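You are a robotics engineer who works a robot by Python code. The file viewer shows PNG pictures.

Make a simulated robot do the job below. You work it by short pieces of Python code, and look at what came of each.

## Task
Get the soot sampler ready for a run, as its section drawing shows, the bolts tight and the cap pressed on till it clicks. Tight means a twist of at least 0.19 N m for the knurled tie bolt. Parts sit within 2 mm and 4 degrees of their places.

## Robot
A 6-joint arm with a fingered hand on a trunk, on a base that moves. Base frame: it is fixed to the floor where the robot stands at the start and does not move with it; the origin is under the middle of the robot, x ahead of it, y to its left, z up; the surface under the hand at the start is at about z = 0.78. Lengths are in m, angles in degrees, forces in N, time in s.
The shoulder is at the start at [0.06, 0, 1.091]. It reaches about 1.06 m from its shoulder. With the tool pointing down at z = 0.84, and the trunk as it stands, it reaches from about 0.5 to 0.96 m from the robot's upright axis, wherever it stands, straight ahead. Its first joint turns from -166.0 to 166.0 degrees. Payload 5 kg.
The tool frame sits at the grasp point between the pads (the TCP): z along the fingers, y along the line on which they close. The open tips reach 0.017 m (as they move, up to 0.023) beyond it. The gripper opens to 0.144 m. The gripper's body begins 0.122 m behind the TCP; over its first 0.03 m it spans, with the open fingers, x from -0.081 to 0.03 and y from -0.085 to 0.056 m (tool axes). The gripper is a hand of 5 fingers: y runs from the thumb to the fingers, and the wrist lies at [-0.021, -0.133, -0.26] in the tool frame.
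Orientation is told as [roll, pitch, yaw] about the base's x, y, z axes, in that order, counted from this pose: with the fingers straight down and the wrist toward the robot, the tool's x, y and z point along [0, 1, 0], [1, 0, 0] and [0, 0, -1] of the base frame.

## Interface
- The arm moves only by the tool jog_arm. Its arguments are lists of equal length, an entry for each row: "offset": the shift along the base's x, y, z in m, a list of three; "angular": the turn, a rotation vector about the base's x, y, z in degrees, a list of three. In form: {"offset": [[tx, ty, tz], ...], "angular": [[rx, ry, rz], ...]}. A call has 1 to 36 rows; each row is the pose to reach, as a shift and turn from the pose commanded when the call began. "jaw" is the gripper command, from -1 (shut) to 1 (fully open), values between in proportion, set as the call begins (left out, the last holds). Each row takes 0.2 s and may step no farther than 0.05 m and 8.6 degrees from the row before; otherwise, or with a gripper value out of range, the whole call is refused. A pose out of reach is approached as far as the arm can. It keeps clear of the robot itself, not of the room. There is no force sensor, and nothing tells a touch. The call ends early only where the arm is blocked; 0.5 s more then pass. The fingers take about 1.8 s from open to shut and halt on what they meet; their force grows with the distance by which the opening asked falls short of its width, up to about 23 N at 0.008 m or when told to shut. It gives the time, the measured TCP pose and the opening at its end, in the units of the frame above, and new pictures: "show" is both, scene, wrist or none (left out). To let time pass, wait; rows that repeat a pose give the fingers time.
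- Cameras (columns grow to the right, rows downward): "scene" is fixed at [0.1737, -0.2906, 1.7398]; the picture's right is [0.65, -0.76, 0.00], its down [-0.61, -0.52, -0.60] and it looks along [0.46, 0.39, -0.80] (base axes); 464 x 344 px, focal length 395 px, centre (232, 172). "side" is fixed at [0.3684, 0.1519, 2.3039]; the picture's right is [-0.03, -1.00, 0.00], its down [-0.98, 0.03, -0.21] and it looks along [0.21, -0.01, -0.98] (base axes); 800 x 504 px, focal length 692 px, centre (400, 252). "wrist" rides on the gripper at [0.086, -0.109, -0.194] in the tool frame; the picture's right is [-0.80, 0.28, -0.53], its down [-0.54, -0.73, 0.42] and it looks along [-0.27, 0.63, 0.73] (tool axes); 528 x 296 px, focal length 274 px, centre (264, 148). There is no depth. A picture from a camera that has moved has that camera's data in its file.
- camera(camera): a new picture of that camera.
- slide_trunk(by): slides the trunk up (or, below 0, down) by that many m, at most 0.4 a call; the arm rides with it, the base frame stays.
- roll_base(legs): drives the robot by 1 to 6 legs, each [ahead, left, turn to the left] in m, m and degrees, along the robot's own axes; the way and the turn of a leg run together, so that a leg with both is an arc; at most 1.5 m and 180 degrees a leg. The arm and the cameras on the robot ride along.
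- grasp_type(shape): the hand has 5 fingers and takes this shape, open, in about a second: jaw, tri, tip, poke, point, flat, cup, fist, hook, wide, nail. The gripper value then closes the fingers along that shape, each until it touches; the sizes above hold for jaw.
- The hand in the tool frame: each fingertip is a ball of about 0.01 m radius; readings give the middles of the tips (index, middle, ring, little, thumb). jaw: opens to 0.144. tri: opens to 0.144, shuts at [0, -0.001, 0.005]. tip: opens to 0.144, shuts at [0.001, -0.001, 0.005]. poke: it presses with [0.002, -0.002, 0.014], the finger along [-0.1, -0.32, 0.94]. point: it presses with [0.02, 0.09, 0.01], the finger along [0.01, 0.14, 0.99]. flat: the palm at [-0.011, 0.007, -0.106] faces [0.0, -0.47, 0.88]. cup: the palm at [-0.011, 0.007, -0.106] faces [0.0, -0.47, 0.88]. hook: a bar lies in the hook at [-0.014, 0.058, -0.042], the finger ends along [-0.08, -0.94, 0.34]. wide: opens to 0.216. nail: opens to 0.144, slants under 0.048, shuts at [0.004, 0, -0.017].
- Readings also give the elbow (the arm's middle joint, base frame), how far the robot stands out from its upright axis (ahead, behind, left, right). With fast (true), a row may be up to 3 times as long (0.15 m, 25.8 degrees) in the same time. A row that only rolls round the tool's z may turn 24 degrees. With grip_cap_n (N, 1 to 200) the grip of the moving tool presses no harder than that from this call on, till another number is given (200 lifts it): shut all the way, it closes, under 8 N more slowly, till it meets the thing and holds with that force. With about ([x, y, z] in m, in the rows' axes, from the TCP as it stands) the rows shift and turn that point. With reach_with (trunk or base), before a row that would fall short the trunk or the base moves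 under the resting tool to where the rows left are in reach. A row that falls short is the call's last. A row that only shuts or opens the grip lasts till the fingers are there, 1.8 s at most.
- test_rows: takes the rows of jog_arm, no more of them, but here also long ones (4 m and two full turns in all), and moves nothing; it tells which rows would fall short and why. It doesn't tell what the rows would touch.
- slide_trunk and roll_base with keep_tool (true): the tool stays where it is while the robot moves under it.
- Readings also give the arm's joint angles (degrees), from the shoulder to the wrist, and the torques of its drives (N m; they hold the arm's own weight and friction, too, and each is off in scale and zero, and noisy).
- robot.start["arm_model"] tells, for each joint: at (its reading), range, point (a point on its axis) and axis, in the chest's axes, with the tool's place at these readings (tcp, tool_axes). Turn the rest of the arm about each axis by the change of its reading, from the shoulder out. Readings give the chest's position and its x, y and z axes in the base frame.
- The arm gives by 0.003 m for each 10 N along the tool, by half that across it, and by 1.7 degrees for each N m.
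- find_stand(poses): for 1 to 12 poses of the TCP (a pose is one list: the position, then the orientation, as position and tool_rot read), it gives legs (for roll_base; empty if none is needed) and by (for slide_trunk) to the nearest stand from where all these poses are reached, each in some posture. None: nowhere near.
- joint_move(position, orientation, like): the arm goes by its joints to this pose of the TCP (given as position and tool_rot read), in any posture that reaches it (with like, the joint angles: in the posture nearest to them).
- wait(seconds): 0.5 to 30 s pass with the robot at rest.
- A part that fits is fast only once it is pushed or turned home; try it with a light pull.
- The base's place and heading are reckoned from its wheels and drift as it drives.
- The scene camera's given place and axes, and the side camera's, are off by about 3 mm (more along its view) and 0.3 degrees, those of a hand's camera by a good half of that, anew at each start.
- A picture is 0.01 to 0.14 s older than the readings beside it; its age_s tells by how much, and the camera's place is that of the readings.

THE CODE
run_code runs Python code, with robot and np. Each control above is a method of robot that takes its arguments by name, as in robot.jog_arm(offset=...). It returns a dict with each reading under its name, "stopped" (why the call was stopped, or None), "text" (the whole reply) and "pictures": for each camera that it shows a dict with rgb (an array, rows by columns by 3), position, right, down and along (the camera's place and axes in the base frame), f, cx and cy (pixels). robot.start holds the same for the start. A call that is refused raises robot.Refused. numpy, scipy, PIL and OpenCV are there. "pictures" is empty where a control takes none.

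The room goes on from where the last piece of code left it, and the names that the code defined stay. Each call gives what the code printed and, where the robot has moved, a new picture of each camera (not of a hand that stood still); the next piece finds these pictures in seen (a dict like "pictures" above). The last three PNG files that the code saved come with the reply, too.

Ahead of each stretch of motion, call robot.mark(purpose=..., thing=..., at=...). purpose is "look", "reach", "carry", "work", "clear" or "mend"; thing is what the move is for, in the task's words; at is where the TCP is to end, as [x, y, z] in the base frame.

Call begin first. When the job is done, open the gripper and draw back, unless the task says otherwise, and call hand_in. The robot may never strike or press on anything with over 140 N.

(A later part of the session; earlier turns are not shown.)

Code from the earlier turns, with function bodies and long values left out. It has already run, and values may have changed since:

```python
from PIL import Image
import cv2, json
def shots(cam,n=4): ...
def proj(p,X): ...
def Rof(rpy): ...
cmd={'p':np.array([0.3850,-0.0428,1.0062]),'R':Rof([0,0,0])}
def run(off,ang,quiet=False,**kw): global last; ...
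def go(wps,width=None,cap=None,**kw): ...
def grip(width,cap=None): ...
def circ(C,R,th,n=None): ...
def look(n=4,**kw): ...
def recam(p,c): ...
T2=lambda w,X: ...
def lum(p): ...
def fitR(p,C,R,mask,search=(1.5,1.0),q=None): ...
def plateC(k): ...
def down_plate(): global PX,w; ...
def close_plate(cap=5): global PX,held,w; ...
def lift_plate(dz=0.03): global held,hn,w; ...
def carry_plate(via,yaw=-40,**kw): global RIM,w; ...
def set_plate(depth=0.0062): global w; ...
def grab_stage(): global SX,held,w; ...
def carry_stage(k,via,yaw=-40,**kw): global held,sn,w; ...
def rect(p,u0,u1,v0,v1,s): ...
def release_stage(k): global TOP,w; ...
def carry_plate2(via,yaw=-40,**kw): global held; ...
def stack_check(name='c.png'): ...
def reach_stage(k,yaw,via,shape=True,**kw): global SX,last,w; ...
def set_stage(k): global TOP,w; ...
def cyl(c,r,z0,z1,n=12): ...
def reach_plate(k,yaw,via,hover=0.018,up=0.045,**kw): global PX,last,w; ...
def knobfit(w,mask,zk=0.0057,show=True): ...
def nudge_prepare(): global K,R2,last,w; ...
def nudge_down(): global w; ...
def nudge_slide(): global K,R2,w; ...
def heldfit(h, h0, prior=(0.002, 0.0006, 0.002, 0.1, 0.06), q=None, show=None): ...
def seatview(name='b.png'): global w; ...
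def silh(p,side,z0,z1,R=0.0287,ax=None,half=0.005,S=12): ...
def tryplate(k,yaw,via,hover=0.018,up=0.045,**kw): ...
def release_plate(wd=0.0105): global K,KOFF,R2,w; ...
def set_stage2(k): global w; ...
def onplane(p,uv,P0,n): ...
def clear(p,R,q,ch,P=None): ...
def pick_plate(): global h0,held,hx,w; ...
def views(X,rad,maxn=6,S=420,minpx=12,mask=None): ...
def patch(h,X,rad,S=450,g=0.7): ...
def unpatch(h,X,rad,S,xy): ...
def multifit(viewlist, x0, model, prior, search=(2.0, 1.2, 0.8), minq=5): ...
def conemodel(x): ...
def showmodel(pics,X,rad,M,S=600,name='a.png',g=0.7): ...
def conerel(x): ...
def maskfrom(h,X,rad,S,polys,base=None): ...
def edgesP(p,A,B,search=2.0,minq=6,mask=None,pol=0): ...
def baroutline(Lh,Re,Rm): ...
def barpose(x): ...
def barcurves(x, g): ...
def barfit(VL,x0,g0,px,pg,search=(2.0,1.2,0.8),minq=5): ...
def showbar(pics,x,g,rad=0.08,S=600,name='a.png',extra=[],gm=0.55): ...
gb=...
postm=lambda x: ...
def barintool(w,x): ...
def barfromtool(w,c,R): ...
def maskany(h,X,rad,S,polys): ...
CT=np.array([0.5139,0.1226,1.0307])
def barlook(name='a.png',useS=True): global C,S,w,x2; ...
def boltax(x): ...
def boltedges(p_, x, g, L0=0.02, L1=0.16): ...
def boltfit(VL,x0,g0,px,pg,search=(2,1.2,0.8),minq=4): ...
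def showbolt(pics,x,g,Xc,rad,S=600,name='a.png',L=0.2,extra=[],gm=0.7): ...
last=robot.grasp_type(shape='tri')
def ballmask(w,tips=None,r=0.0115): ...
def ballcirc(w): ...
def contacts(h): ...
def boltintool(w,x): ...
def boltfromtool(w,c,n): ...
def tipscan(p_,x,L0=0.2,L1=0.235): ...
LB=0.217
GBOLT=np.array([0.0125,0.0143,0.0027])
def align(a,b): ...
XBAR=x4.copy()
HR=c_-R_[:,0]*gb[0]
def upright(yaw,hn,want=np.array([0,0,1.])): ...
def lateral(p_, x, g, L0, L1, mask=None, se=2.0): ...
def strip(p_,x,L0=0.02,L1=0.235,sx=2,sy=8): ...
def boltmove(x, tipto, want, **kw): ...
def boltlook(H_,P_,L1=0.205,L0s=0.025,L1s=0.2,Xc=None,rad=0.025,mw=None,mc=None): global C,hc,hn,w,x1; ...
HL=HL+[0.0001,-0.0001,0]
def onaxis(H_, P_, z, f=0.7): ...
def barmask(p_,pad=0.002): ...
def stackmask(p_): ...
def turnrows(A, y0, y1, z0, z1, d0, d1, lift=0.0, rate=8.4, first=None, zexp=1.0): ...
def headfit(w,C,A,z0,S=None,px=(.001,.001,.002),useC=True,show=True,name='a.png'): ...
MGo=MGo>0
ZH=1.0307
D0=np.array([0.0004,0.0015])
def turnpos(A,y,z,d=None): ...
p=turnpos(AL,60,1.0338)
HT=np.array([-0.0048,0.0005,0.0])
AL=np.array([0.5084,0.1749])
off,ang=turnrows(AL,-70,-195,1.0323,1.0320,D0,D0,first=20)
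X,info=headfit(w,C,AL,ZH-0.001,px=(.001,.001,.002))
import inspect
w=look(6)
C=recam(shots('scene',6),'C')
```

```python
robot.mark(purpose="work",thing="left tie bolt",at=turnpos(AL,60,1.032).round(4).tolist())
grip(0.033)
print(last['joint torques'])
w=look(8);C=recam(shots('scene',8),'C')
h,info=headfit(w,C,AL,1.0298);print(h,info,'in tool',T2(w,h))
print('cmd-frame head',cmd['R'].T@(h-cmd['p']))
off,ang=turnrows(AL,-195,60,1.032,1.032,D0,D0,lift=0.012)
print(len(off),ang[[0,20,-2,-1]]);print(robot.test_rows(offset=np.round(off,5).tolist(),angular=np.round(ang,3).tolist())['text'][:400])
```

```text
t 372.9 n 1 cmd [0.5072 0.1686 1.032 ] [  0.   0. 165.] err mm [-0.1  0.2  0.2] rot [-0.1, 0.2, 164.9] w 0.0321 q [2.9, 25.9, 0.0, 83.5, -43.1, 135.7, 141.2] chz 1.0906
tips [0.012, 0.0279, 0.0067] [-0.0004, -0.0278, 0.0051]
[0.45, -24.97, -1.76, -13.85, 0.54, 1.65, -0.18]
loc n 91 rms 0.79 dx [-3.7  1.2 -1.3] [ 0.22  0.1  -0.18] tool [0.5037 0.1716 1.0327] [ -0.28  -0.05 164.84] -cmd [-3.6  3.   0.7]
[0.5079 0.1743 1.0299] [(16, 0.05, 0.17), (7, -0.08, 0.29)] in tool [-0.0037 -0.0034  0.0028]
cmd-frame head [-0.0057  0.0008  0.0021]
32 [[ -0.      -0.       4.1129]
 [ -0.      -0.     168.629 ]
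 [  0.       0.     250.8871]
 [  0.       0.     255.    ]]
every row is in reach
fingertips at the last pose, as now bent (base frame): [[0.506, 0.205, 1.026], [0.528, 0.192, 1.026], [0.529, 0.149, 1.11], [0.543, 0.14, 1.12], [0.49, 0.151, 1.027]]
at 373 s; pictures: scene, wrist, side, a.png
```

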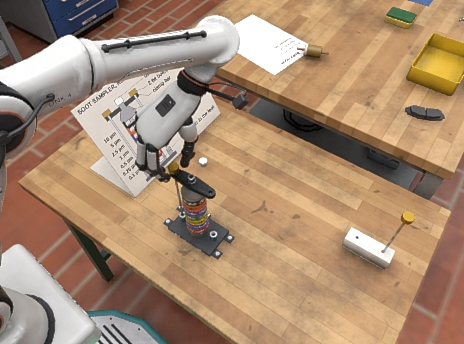

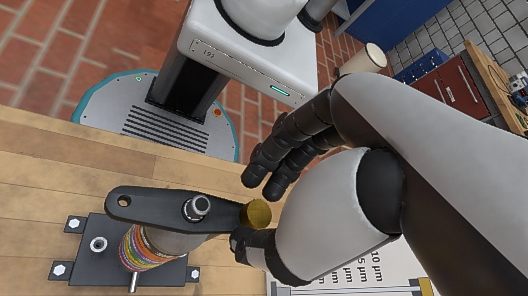

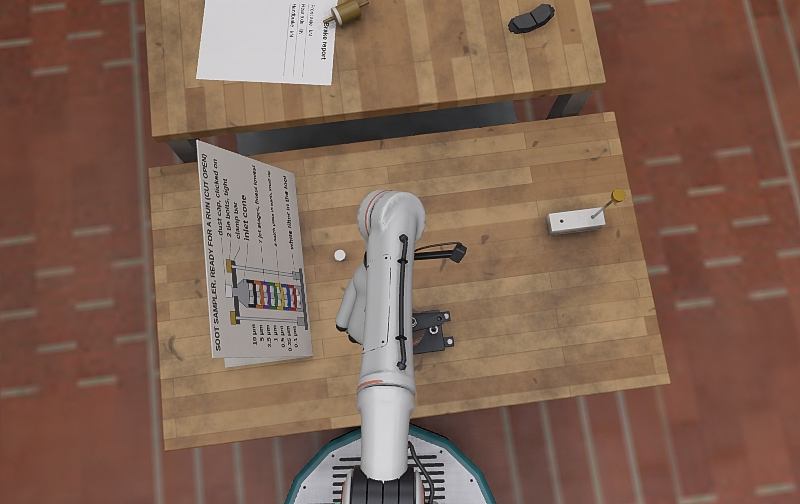

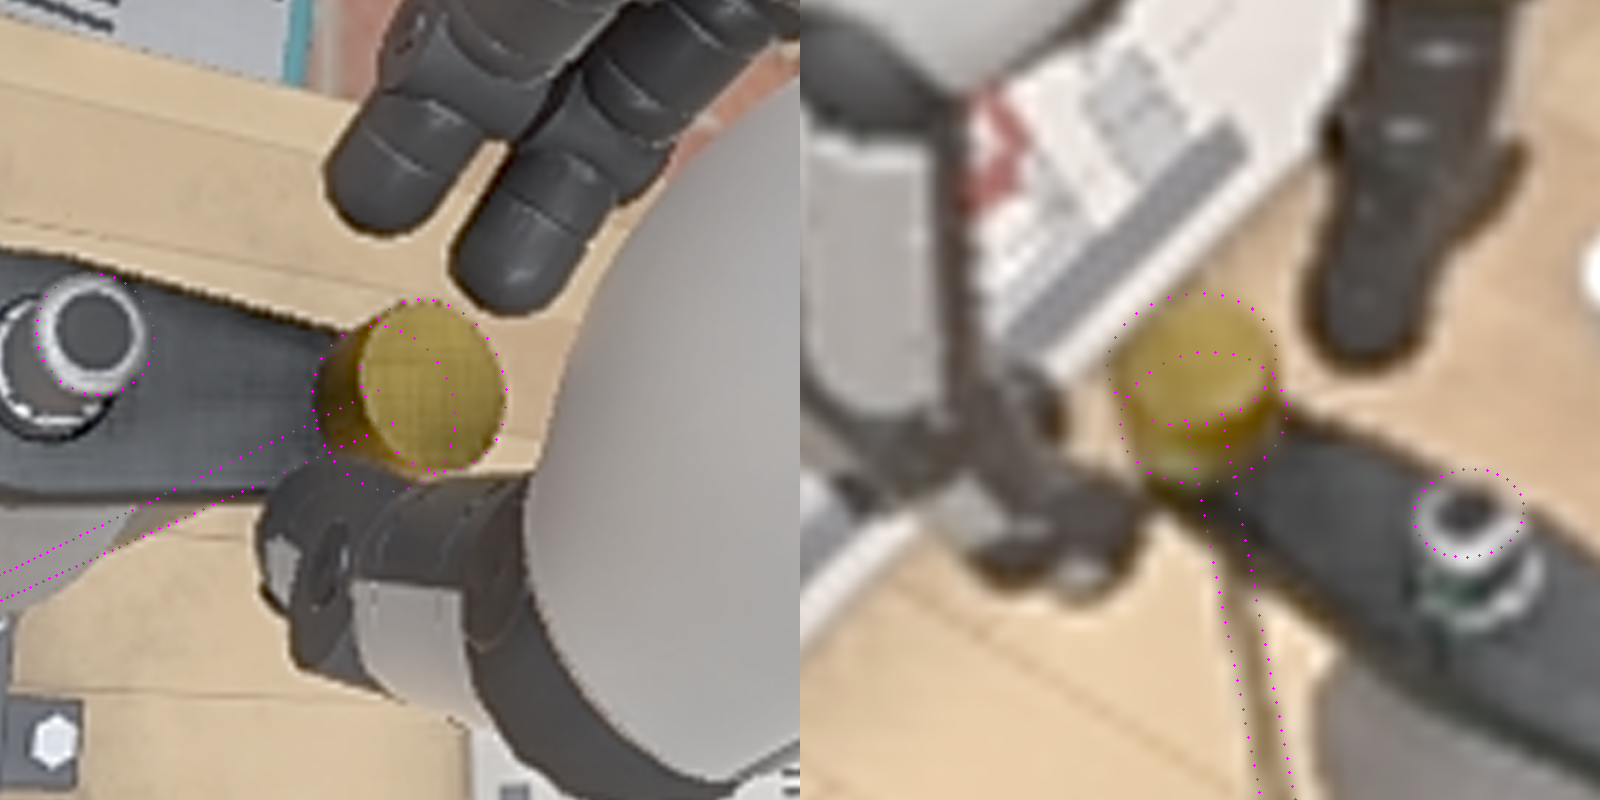

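```python
D1=D0+np.array([-0.0022,0.0004])
off,ang=turnrows(AL,-195,60,1.032,1.032,D0,D0,lift=0.012)
run(off,ang);YAW=60
w=look(8);C=recam(shots('scene',8),'C')
h,info=headfit(w,C,AL,1.0299);print(h,info,'in tool',T2(w,h))
print('cmd-frame head',cmd['R'].T@(h-cmd['p']),last['joint torques'],last['fingertips'])
```

```text
t 379.7 n 32 cmd [0.5036 0.1754 1.032 ] [ 0.  0. 60.] err mm [-0.4 -1.5  0.2] rot [0.0, 0.2, 60.1] w 0.0321 q [18.4, 0.7, 0.0, 116.3, 21.5, 73.0, -118.8] chz 1.0912
loc n 151 rms 0.85 dx [0.4 2.2 1.2] [-0.06 -0.1  -0.06] tool [0.5051 0.1769 1.0337] [-0.17 -0.06 60.08] -cmd [1.5 1.6 1.7]
[0.508  0.1747 1.0298] [(17, -0.04, 0.16), (7, 0.11, 0.14)] in tool [-0.0036 -0.0005  0.0039]
cmd-frame head [-0.0041  0.0017  0.0022] [0.93, -17.87, -1.71, -15.29, 2.2, 1.09, -0.19] [[0.012, 0.0279, 0.0067], [-0.0121, 0.0269, 0.0054], [-0.0354, -0.0097, -0.0777], [-0.052, -0.0109, -0.0882], [-0.0004, -0.0278, 0.0051]]
at 380 s; pictures: scene, wrist, side, a.png
```

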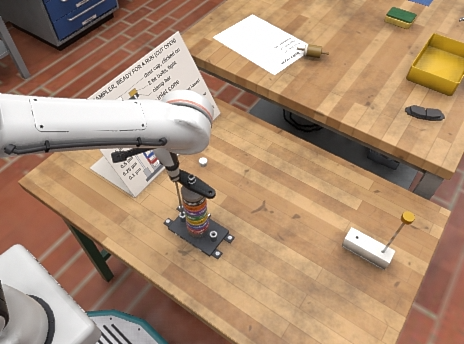

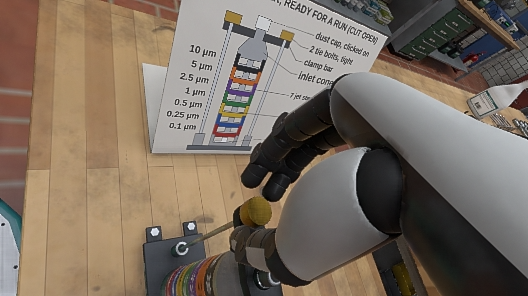

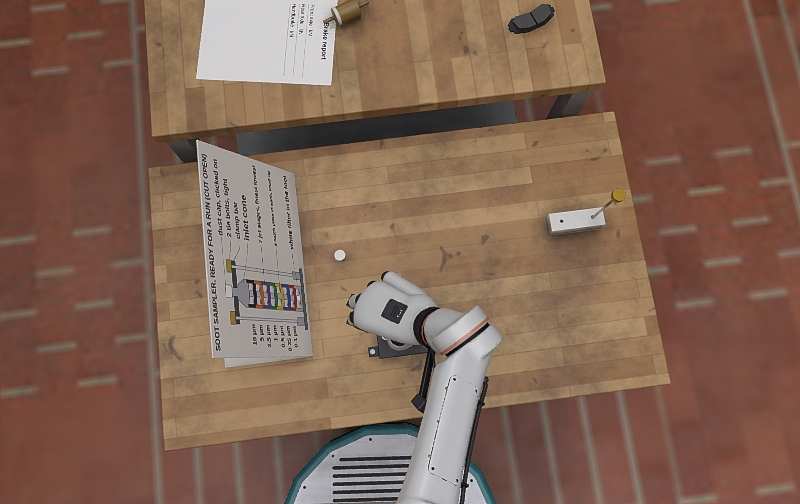

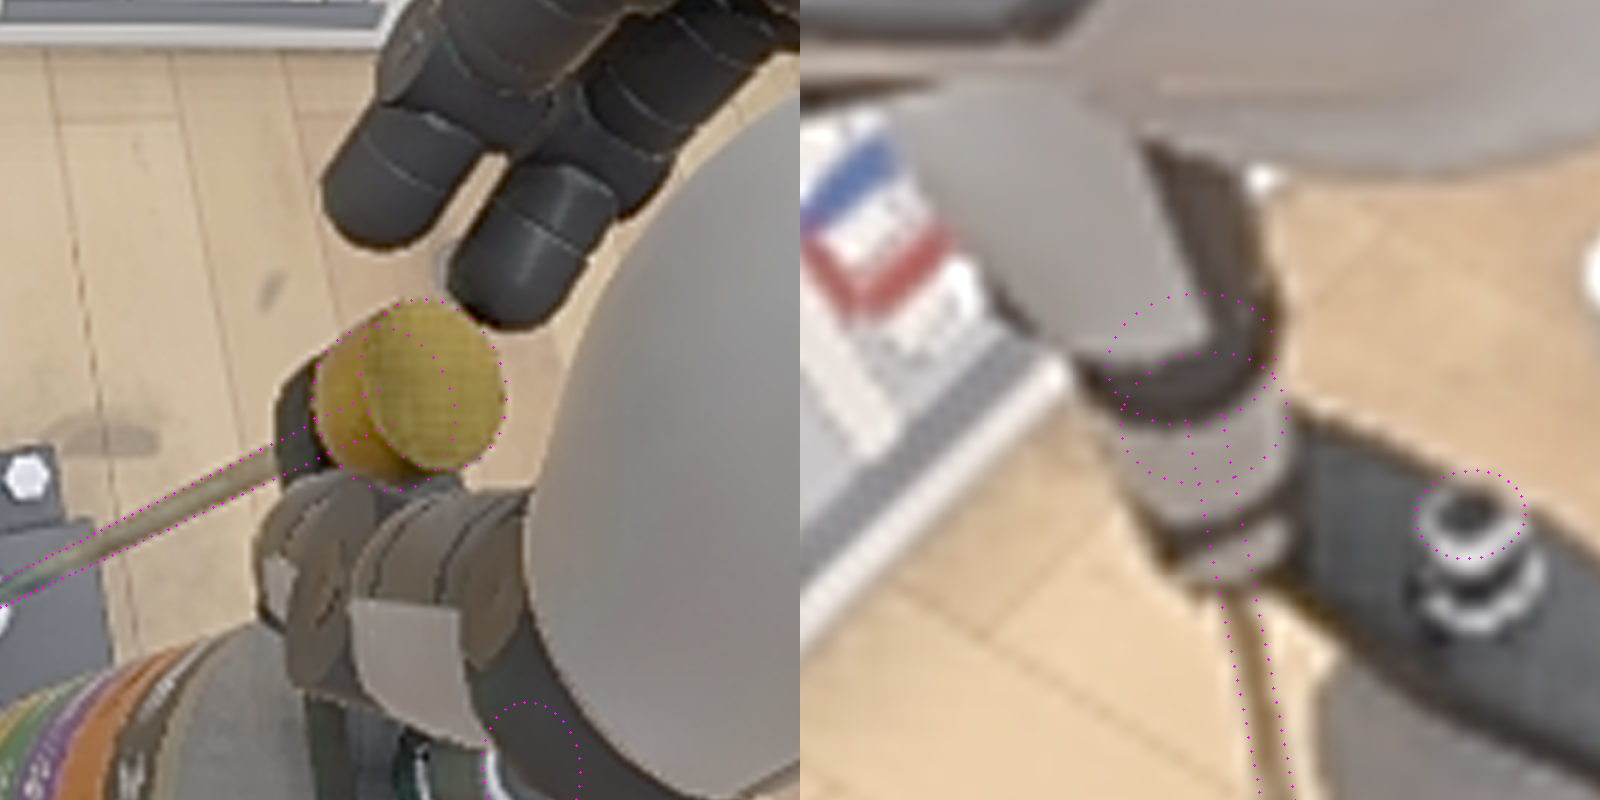

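```python
robot.mark(purpose="work",thing="left tie bolt",at=turnpos(AL,-195,1.032,D1).round(4).tolist())
grip(0.0,20);print(last['joint torques'])
AL=np.array([0.5082,0.1747])
off,ang=turnrows(AL,60,-195,1.032,1.0318,D0,D1)
run(off,ang);YAW=-195
print(last['joint torques'],last['fingertips'])
w=look(8);C=recam(shots('scene',8),'C')
h,info=headfit(w,C,AL,1.029);print(h,info,'in tool',T2(w,h))
```

```text
t 380.8 n 1 cmd [0.5036 0.1754 1.032 ] [ 0.  0. 60.] err mm [-0.7 -1.4 -0.3] rot [0.0, 0.1, 60.1] w 0.016 q [18.4, 0.6, 0.0, 116.4, 21.7, 72.8, -118.7] chz 1.0911
tips [0.013, 0.0144, 0.0058] [0.0, -0.0212, 0.0038]
[0.53, -16.92, -1.98, -15.64, 2.03, 0.8, -0.14]
t 387.6 n 32 cmd [0.5092 0.168  1.0318] [  0.   0. 165.] err mm [ 0.8 -1.7 -1.3] rot [0.5, 0.2, 164.8] w 0.0144 q [2.8, 26.4, 0.0, 82.8, -43.7, 136.0, 141.3] chz 1.0907
[-1.21, -27.46, -1.75, -13.19, 1.4, 2.96, -0.19] [[0.011, 0.0111, 0.004], [-0.0128, 0.0218, 0.005], [-0.0367, -0.0059, -0.0935], [-0.054, -0.006, -0.0999], [-0.0008, -0.0165, 0.0041]]
loc n 93 rms 0.72 dx [-2.7  1.6 -0.6] [0.09 0.14 0.05] tool [0.5072 0.1688 1.0323] [  0.21   0.05 164.85] -cmd [-2.   0.7  0.5]
[0.5081 0.1743 1.0286] [(6, 0.01, 0.05), (3, 0.13, 0.39)] in tool [-0.0056  0.0006  0.0037]
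at 388 s; pictures: scene, wrist, side, a.png
```

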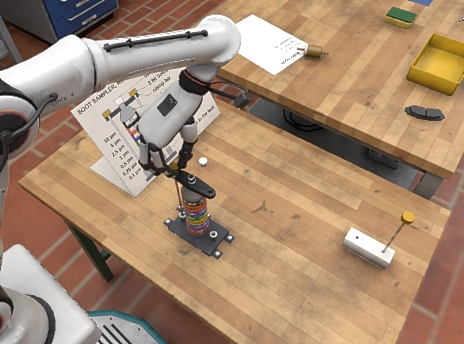

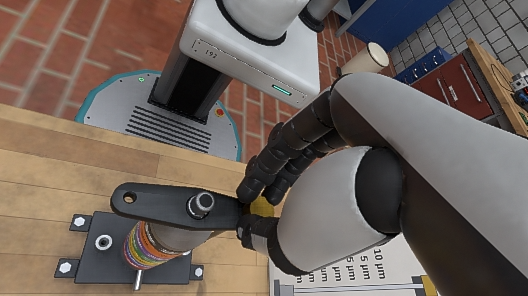

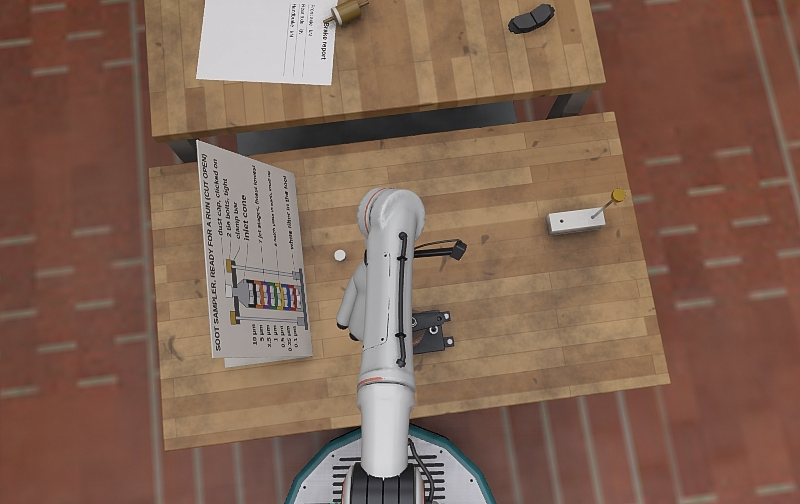

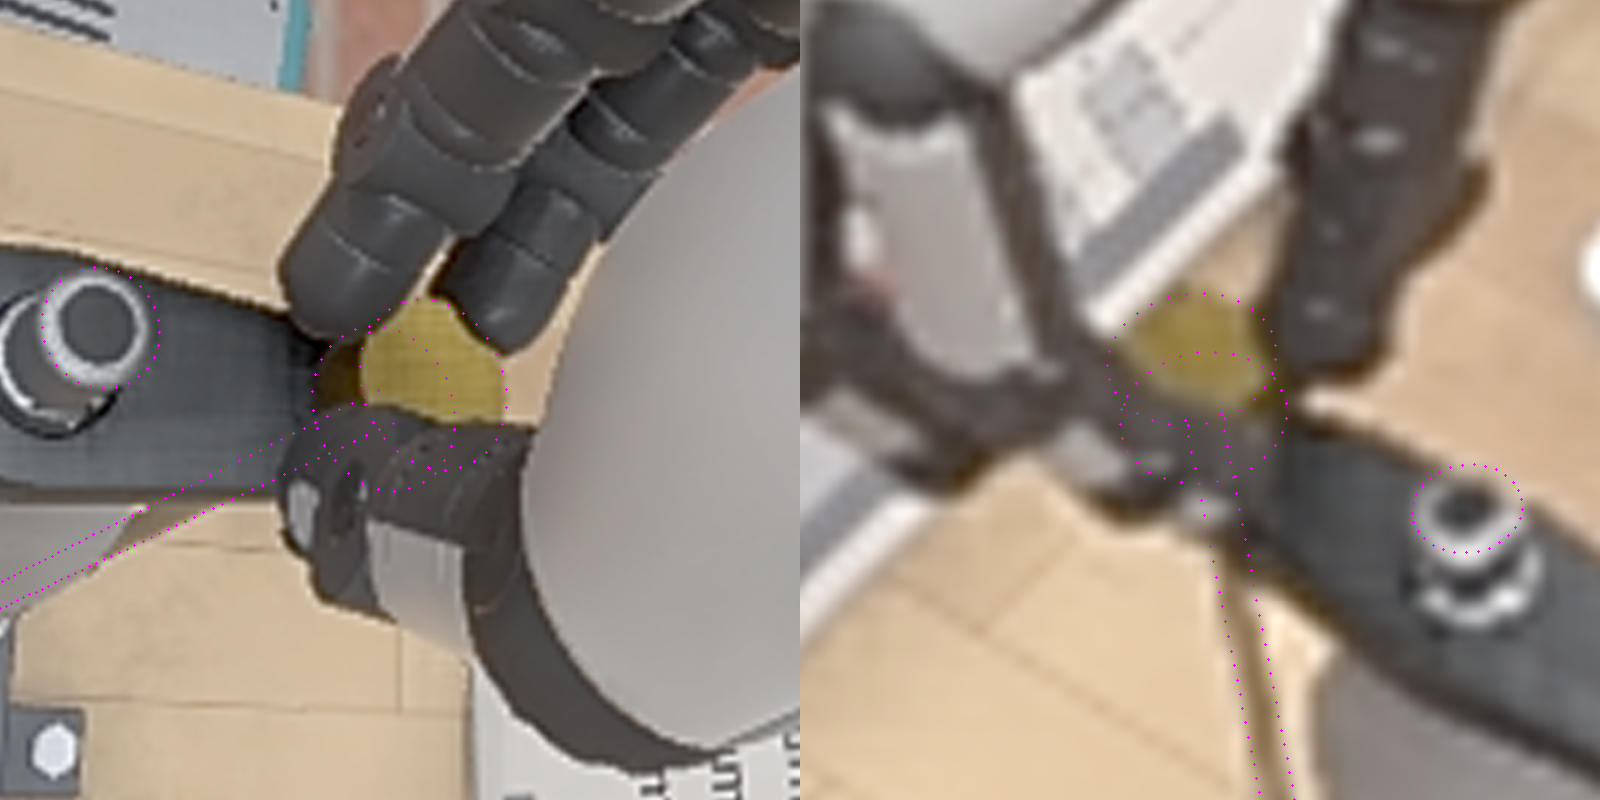

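```python
grip(0.033)
print(last['joint torques'])
w=look(10);C=recam(shots('scene',10),'C')
h,info=headfit(w,C,AL,1.029);print(h,info,'in tool',T2(w,h))
print('cmd-frame head',cmd['R'].T@(h-cmd['p']))
```

```text
t 389.1 n 1 cmd [0.5092 0.168  1.0318] [  0.   0. 165.] err mm [ 0.5 -0.1 -1. ] rot [-0.1, 0.1, 164.8] w 0.0346 q [2.9, 26.4, 0.0, 82.8, -43.5, 136.1, 140.8] chz 1.0908
tips [0.0113, 0.0272, 0.0055] [-0.0001, -0.0283, 0.0041]
[0.58, -26.32, -1.75, -13.4, 0.62, 1.53, -0.16]
loc n 90 rms 0.72 dx [-1.4  2.2 -0.9] [ 0.14  0.07 -0.09] tool [0.5068 0.1706 1.0327] [ -0.31  -0.05 164.79] -cmd [-2.5  2.5  0.9]
[0.5077 0.1748 1.0281] [(14, 0.03, 0.12), (6, -0.3, 0.31)] in tool [-0.0043  0.0002  0.0047]
cmd-frame head [-0.0062  0.0033  0.0037]
at 389 s; pictures: scene, wrist, side, a.png
```

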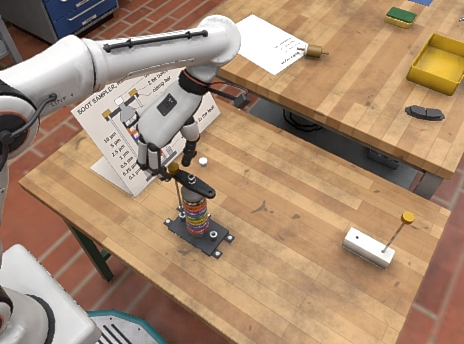

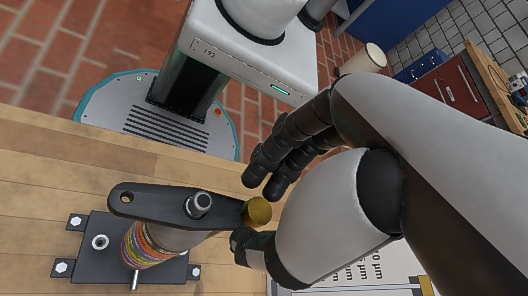

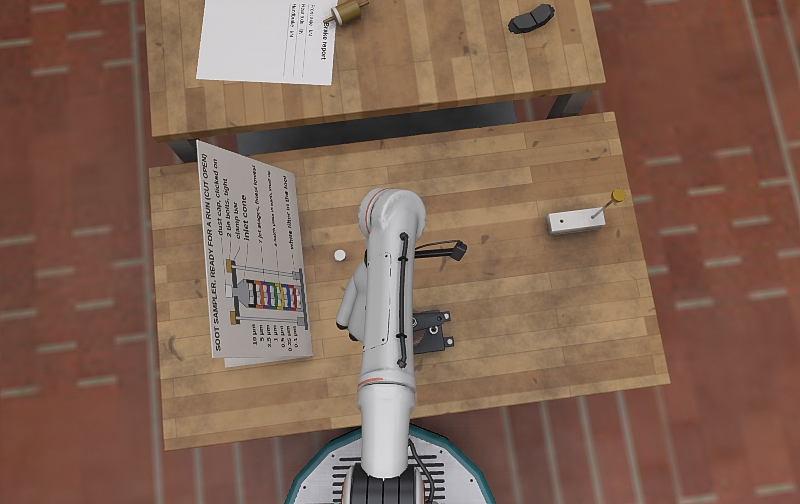

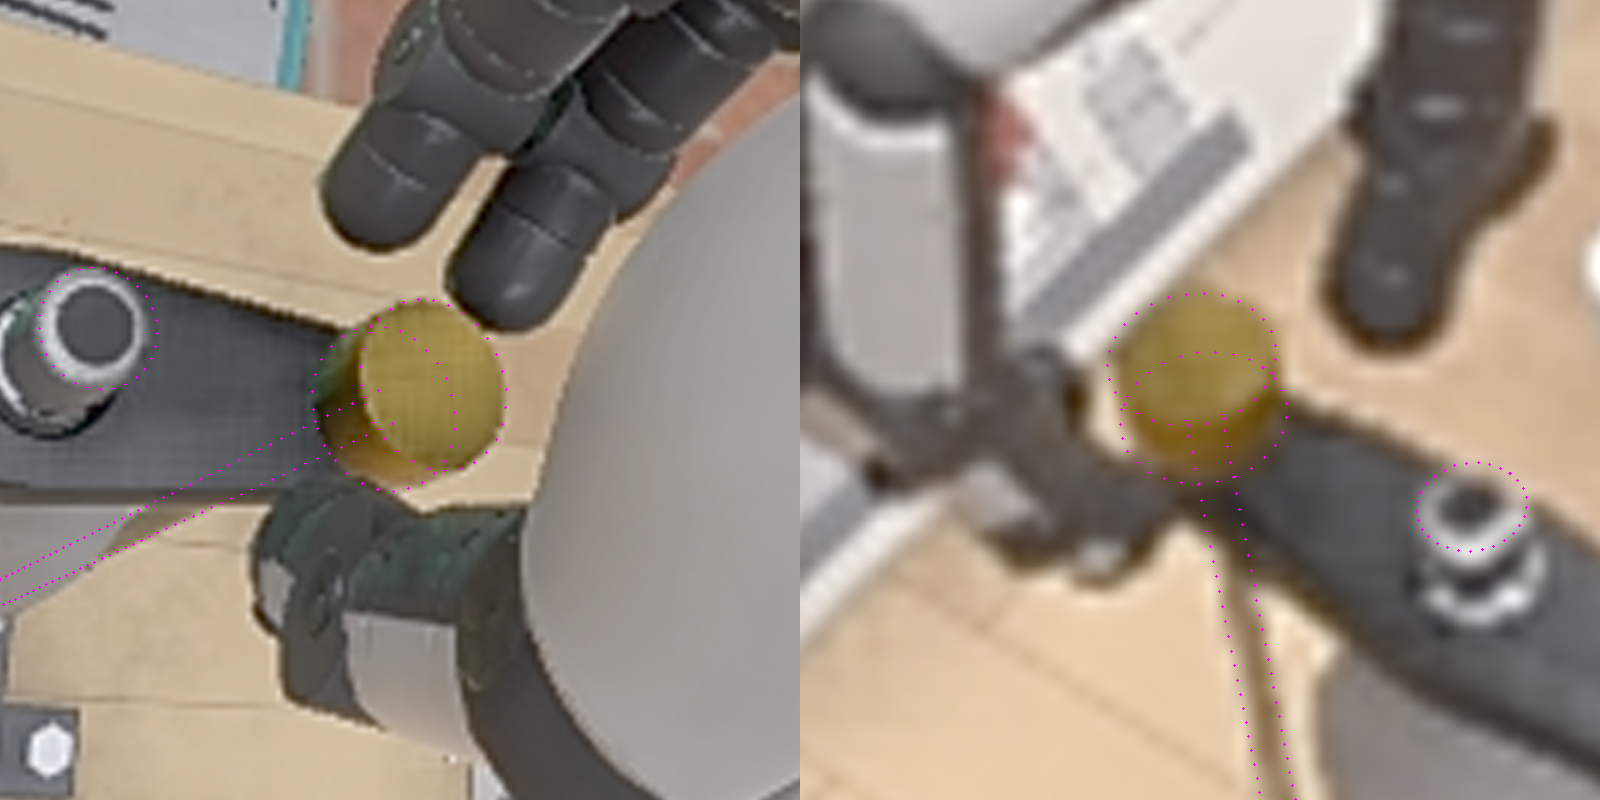

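```python
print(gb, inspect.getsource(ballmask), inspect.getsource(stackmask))
def headmask(p_,h,pad=0.002):
    m=np.zeros(p_['rgb'].shape[:2],np.uint8);th=np.linspace(0,6.28,30)
    uv=proj(p_,np.vstack([circ(h,0.0125+pad,th,None),circ(h-[0,0,0.0143],0.0125+pad,th,None)]));cv2.fillConvexPoly(m,cv2.convexHull(np.round(uv).astype(np.int32)),1);return m>0
def tubemask(p_,pad=0.001):
    m=np.zeros(p_['rgb'].shape[:2],np.uint8);th=np.linspace(0,6.28,30)
    uv=proj(p_,np.vstack([circ(CT,0.008+pad,th,None),circ(CT-[0,0,0.018],0.009+pad,th,None)]));cv2.fillConvexPoly(m,cv2.convexHull(np.round(uv).astype(np.int32)),1);return m>0
VL=[(w,MGo|ballmask(w)|headmask(w,h)|tubemask(w),1,[0,1,3,4]),(C,headmask(C,h,0.012)|tubemask(C),1,[0,1,3,4])]
xb,_,info,sd_=barfit(VL,XBAR,gb,[.002,.002,.002,.05,.03,.03],[1e-6]*7)
print(xb[:3],np.degrees(xb[3:]),info,sd_)
c,R=barpose(xb);print(c+R[:,0]*gb[0],c-R[:,0]*gb[0])
showbar([w,C],xb,gb,0.08,800,'b.png')
for V in ([(C,None,1,[0,1],0.03,0.04)],[(w,MGo|ballmask(w),1,[0,1],0.03,0.04),(C,None,1,[0,1],0.03,0.04)]):
    x,_,info,sd_=boltfit(V,np.r_[AL,1.0281,0,0],GBOLT,[.0004,.0004,.002,1e-5,1e-5],[1e-6]*3,search=(1.6,1.1,0.8));print(x,info,sd_[:3])
showbolt([w,C],x,GBOLT,x[:3]-[0,0,0.01],0.03,800,'a.png',L=LB,gm=0.6,extra=[(CT,0.008,None)])
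```

```text
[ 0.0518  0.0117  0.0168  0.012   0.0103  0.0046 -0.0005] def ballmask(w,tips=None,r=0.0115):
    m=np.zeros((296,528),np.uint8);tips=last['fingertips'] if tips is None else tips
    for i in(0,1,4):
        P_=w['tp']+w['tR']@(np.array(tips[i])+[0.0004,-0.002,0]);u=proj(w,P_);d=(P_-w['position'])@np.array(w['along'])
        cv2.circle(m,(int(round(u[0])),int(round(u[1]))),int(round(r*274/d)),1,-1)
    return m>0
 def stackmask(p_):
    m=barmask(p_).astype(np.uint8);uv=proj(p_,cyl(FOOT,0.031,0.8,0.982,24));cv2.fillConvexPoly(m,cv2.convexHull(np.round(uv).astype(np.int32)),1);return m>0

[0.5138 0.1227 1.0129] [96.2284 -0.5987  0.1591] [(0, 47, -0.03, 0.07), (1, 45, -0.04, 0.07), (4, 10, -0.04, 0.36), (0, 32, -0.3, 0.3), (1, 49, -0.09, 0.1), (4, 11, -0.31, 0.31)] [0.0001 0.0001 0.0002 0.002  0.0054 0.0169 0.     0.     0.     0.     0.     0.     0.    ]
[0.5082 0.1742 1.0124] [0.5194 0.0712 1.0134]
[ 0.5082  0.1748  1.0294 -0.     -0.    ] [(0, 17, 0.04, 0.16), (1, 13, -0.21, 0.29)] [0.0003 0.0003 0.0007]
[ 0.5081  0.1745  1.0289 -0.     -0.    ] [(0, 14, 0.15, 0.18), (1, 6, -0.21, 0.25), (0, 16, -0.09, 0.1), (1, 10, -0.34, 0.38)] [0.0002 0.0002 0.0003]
at 389 s; pictures: b.png, a.png
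```

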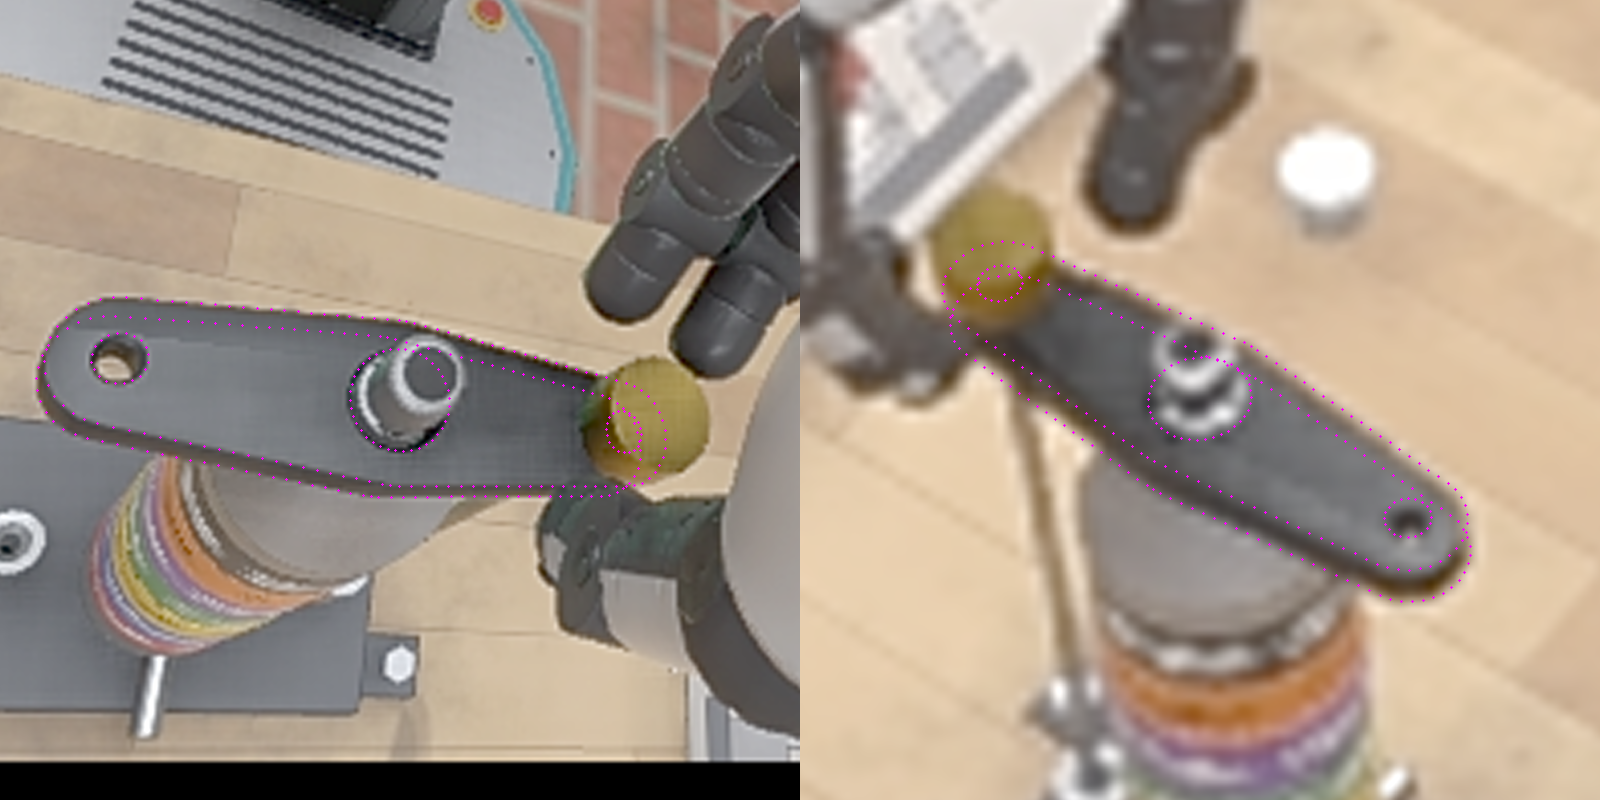

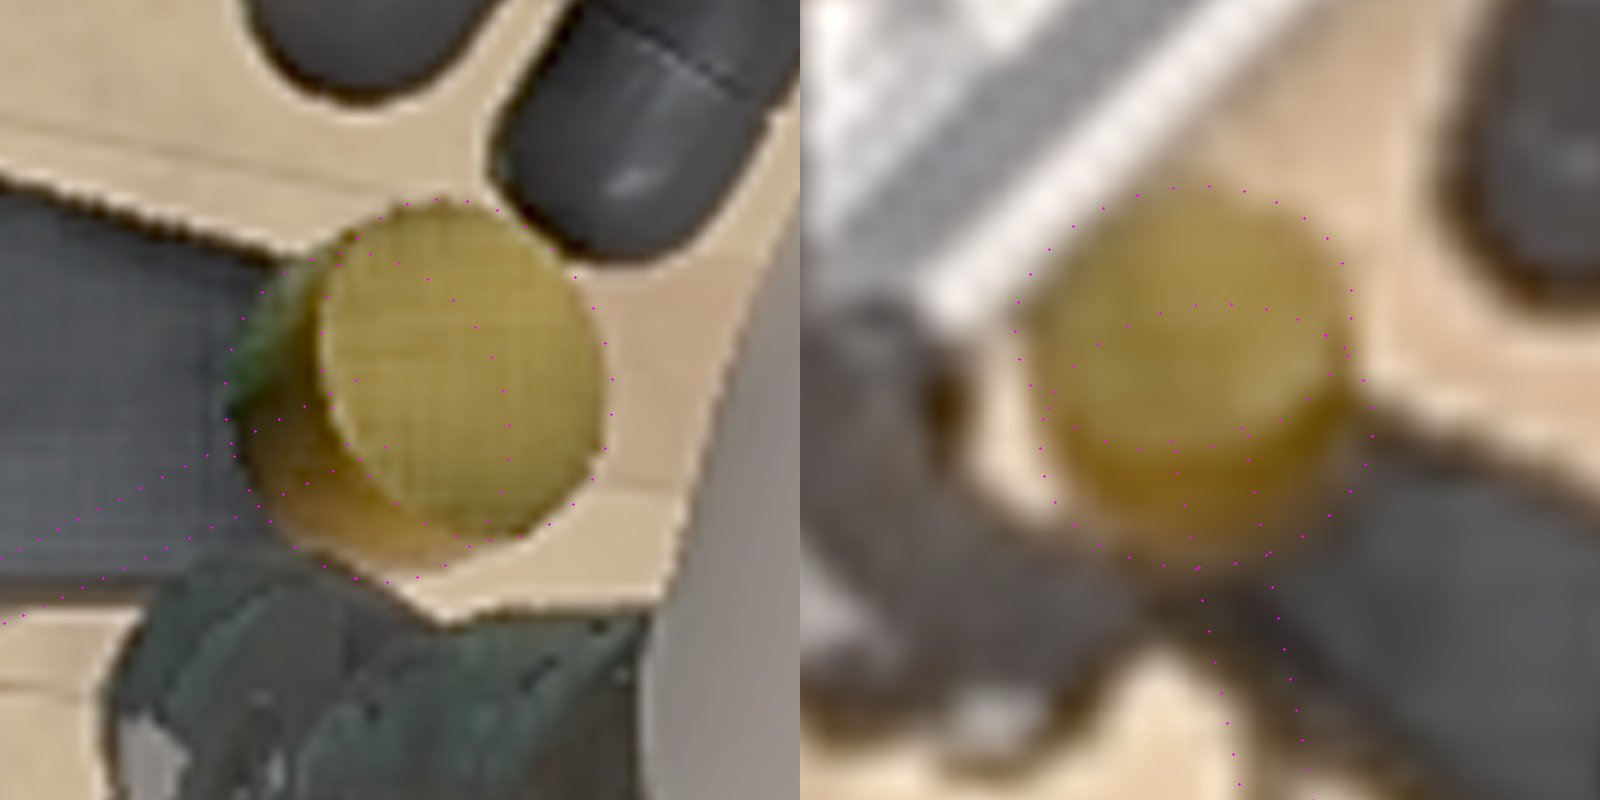

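```python
robot.mark(purpose="work",thing="left tie bolt",at=turnpos(AL,-195,1.032,D1).round(4).tolist())
off,ang=turnrows(AL,-195,60,1.0318,1.032,D1,D0,lift=0.012)
run(off,ang);YAW=60
w=look(8);C=recam(shots('scene',4),'C')
h,info=headfit(w,C,AL,1.0289);print(h,info,'in tool',T2(w,h))
ht=T2(w,h)
assert abs(ht[0]+0.0036)<0.002 and abs(ht[1]+0.0005)<0.002
grip(0.0,20);print(last['joint torques'],last['fingertips'])
D1=D0+np.array([-0.0016,0.0006])
off,ang=turnrows(AL,60,-195,1.032,1.032,D0,D1)
run(off,ang);YAW=-195
print(last['joint torques'],last['fingertips'])
w=look(8);C=recam(shots('scene',8),'C')
h,info=headfit(w,C,AL,1.028);print(h,info,'in tool',T2(w,h))
```

```text
t 395.9 n 32 cmd [0.5034 0.1752 1.032 ] [ 0.  0. 60.] err mm [ 0.4  0.  -0.4] rot [-0.2, -0.1, 60.4] w 0.0348 q [18.4, 0.5, 0.0, 116.6, 21.9, 72.8, -119.3] chz 1.09
loc n 147 rms 0.89 dx [0.  3.1 0.1] [-0.03 -0.28  0.  ] tool [0.5046 0.1773 1.033 ] [-0.5  -0.21 60.27] -cmd [1.2 2.2 1. ]
[0.5079 0.1749 1.0292] [(12, -0.1, 0.17), (7, 0.04, 0.18)] in tool [-0.004  -0.0005  0.0038]
t 397.2 n 1 cmd [0.5034 0.1752 1.032 ] [ 0.  0. 60.] err mm [ 0.3  0.5 -0.1] rot [-0.1, -0.1, 60.1] w 0.0125 q [18.4, 0.5, 0.0, 116.6, 21.8, 72.8, -119.0] chz 1.0901
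tips [0.0126, 0.011, 0.0065] [0.0001, -0.0209, 0.0053]
[0.64, -17.34, -1.81, -15.65, 1.89, 0.72, -0.16] [[0.0126, 0.011, 0.0065], [-0.0123, 0.0227, 0.0059], [-0.0351, -0.0098, -0.079], [-0.0519, -0.0121, -0.0881], [0.0001, -0.0209, 0.0053]]
t 404.1 n 32 cmd [0.5086 0.1678 1.032 ] [  0.   0. 165.] err mm [-0.6 -1.6 -1. ] rot [0.3, 0.2, 165.0] w 0.0105 q [2.9, 26.2, 0.0, 83.0, -43.6, 135.9, 141.2] chz 1.09
[-0.67, -25.88, -1.77, -13.12, 1.51, 2.58, -0.25] [[0.0116, 0.0066, 0.0053], [-0.0119, 0.0212, 0.006], [-0.0362, -0.0061, -0.0925], [-0.0534, -0.0085, -0.1], [-0.0008, -0.0173, 0.0043]]
loc n 89 rms 0.72 dx [-2.5  1.9 -0.1] [0.21 0.05 0.  ] tool [0.5059 0.1691 1.0322] [  0.07   0.02 164.8 ] -cmd [-2.8  1.3  0.2]
[0.5081 0.1745 1.0282] [(6, -0.08, 0.17), (3, 0.04, 0.08)] in tool [-0.0058 -0.0008  0.004 ]
at 404 s; pictures: scene, wrist, side, a.png
```

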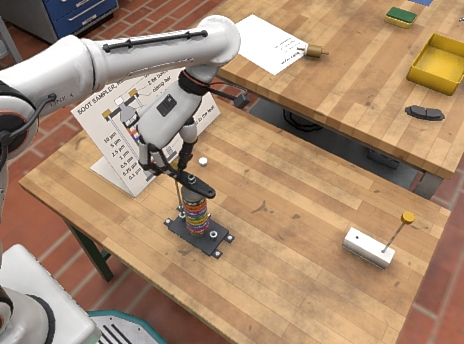

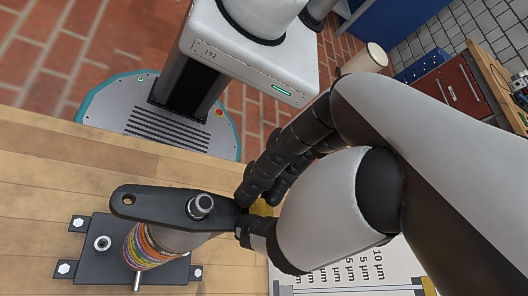

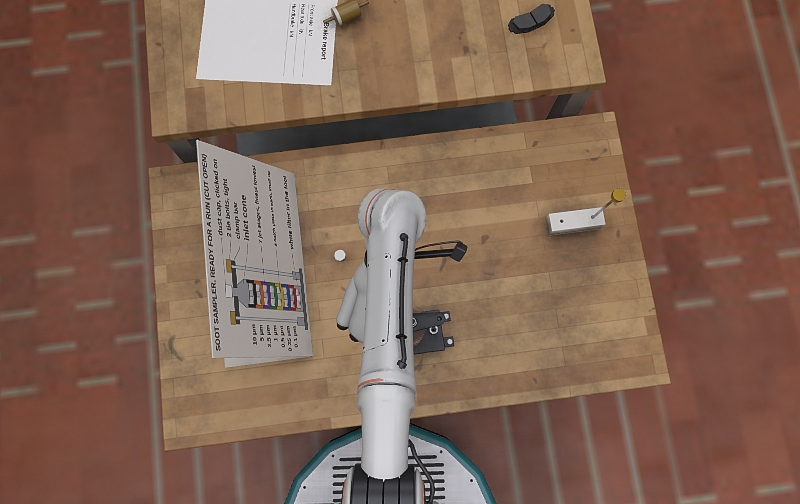

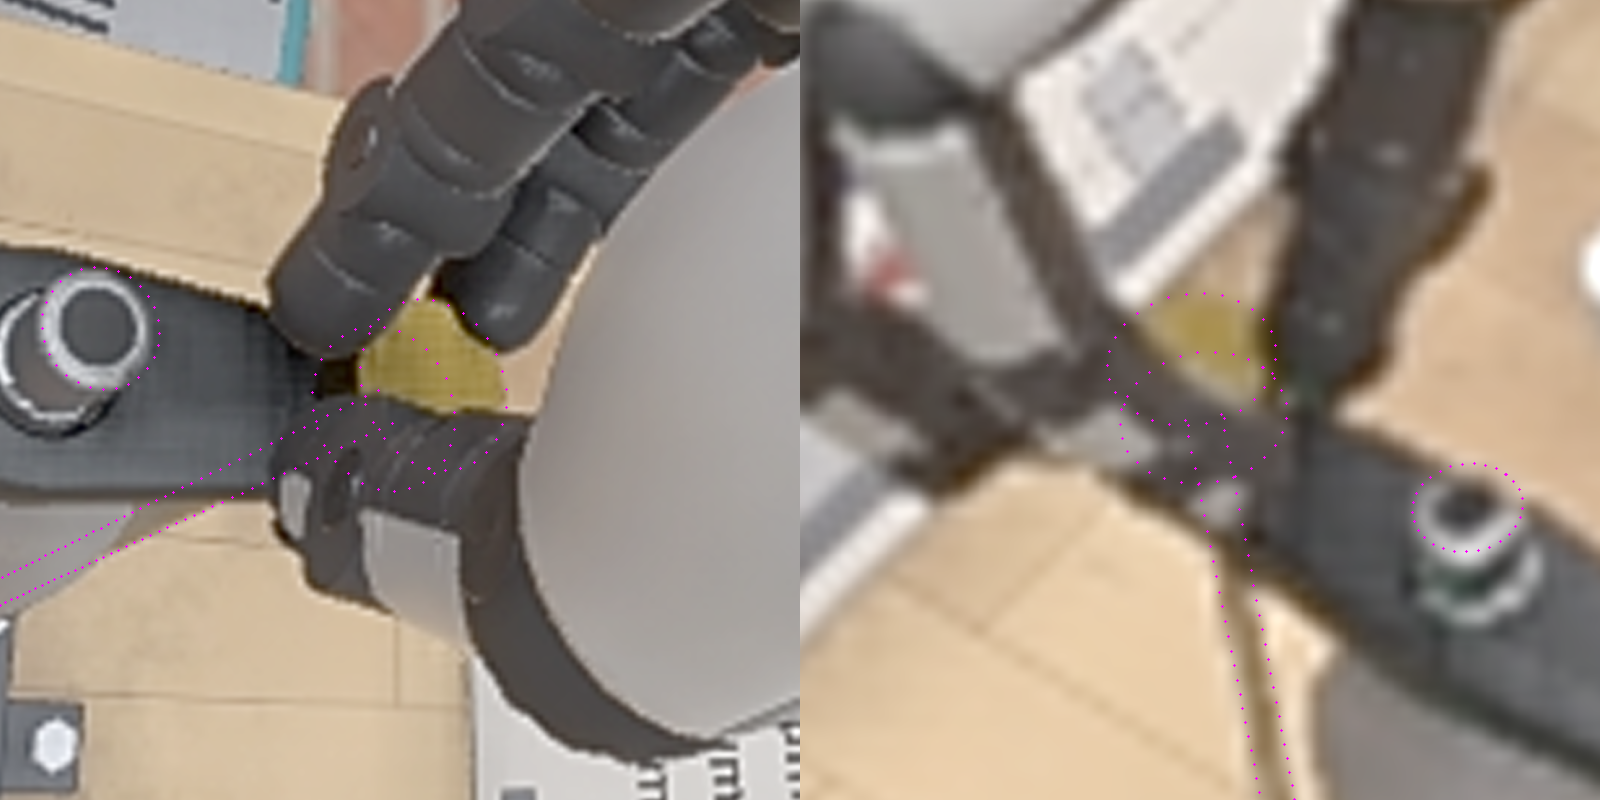

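```python
grip(0.033)
print(last['joint torques'])
w=look(10);C=recam(shots('scene',12),'C');CL3=C;WL3=w
h,info=headfit(w,C,AL,1.028,show=False);print(h,info,'in tool',T2(w,h))
VL=[(w,MGo|ballmask(w)|headmask(w,h)|tubemask(w),1,[0,1,3,4]),(C,headmask(C,h,0.012)|tubemask(C),1,[0,1,3,4])]
xb,_,info,sd_=barfit(VL,XBAR,gb,[.002,.002,.002,.05,.03,.03],[1e-6]*7)
print(xb[:3],np.degrees(xb[3:]),info,sd_[:6])
c,R=barpose(xb);print(c+R[:,0]*gb[0],c-R[:,0]*gb[0])
showbar([w,C],xb,gb,0.08,800,'b.png')
for V in ([(C,None,1,[0,1],0.03,0.04)],[(w,MGo|ballmask(w),1,[0,1],0.03,0.04),(C,None,1,[0,1],0.03,0.04)]):
    x,_,info,sd_=boltfit(V,np.r_[AL,1.0281,0,0],GBOLT,[.0004,.0004,.002,1e-5,1e-5],[1e-6]*3,search=(1.6,1.1,0.8));print(x,info,sd_[:3])
showbolt([w,C],x,GBOLT,x[:3]-[0,0,0.01],0.03,800,'a.png',L=LB,gm=0.6,extra=[(CT,0.008,None)])
```

```text
t 405.8 n 1 cmd [0.5086 0.1678 1.032 ] [  0.   0. 165.] err mm [ 1.  -0.  -0.3] rot [0.1, 0.0, 165.0] w 0.0334 q [2.9, 26.4, 0.0, 82.8, -43.8, 136.4, 140.7] chz 1.0901
tips [0.0118, 0.0274, 0.004] [-0.0006, -0.0273, 0.0042]
[0.64, -26.12, -1.79, -13.54, 0.55, 1.61, -0.15]
loc n 88 rms 0.74 dx [-2.8  1.9 -1.4] [ 0.2   0.07 -0.15] tool [0.506  0.1707 1.0326] [ -0.12  -0.18 164.94] -cmd [-2.7  2.9  0.6]
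[0.5079 0.1746 1.0282] [(17, -0.0, 0.07), (7, -0.12, 0.21)] in tool [-0.0042 -0.0008  0.0045]
[0.5138 0.123  1.0129] [96.2204 -0.5154 -0.1369] [(0, 46, -0.01, 0.09), (1, 44, -0.0, 0.08), (4, 11, -0.13, 0.44), (0, 31, -0.19, 0.19), (1, 48, -0.08, 0.09), (4, 11, -0.24, 0.24)] [0.0001 0.0001 0.0002 0.002  0.0056 0.0166]
[0.5081 0.1745 1.0124] [0.5194 0.0715 1.0134]
[ 0.508   0.1749  1.0285  0.     -0.    ] [(0, 16, 0.03, 0.1), (1, 11, -0.22, 0.28)] [0.0003 0.0003 0.0007]
[ 0.5079  0.1746  1.0283 -0.     -0.    ] [(0, 17, 0.04, 0.08), (1, 7, -0.06, 0.2), (0, 16, -0.08, 0.13), (1, 13, -0.31, 0.33)] [0.0002 0.0002 0.0003]
at 406 s; pictures: scene, wrist, side, b.png, a.png
```

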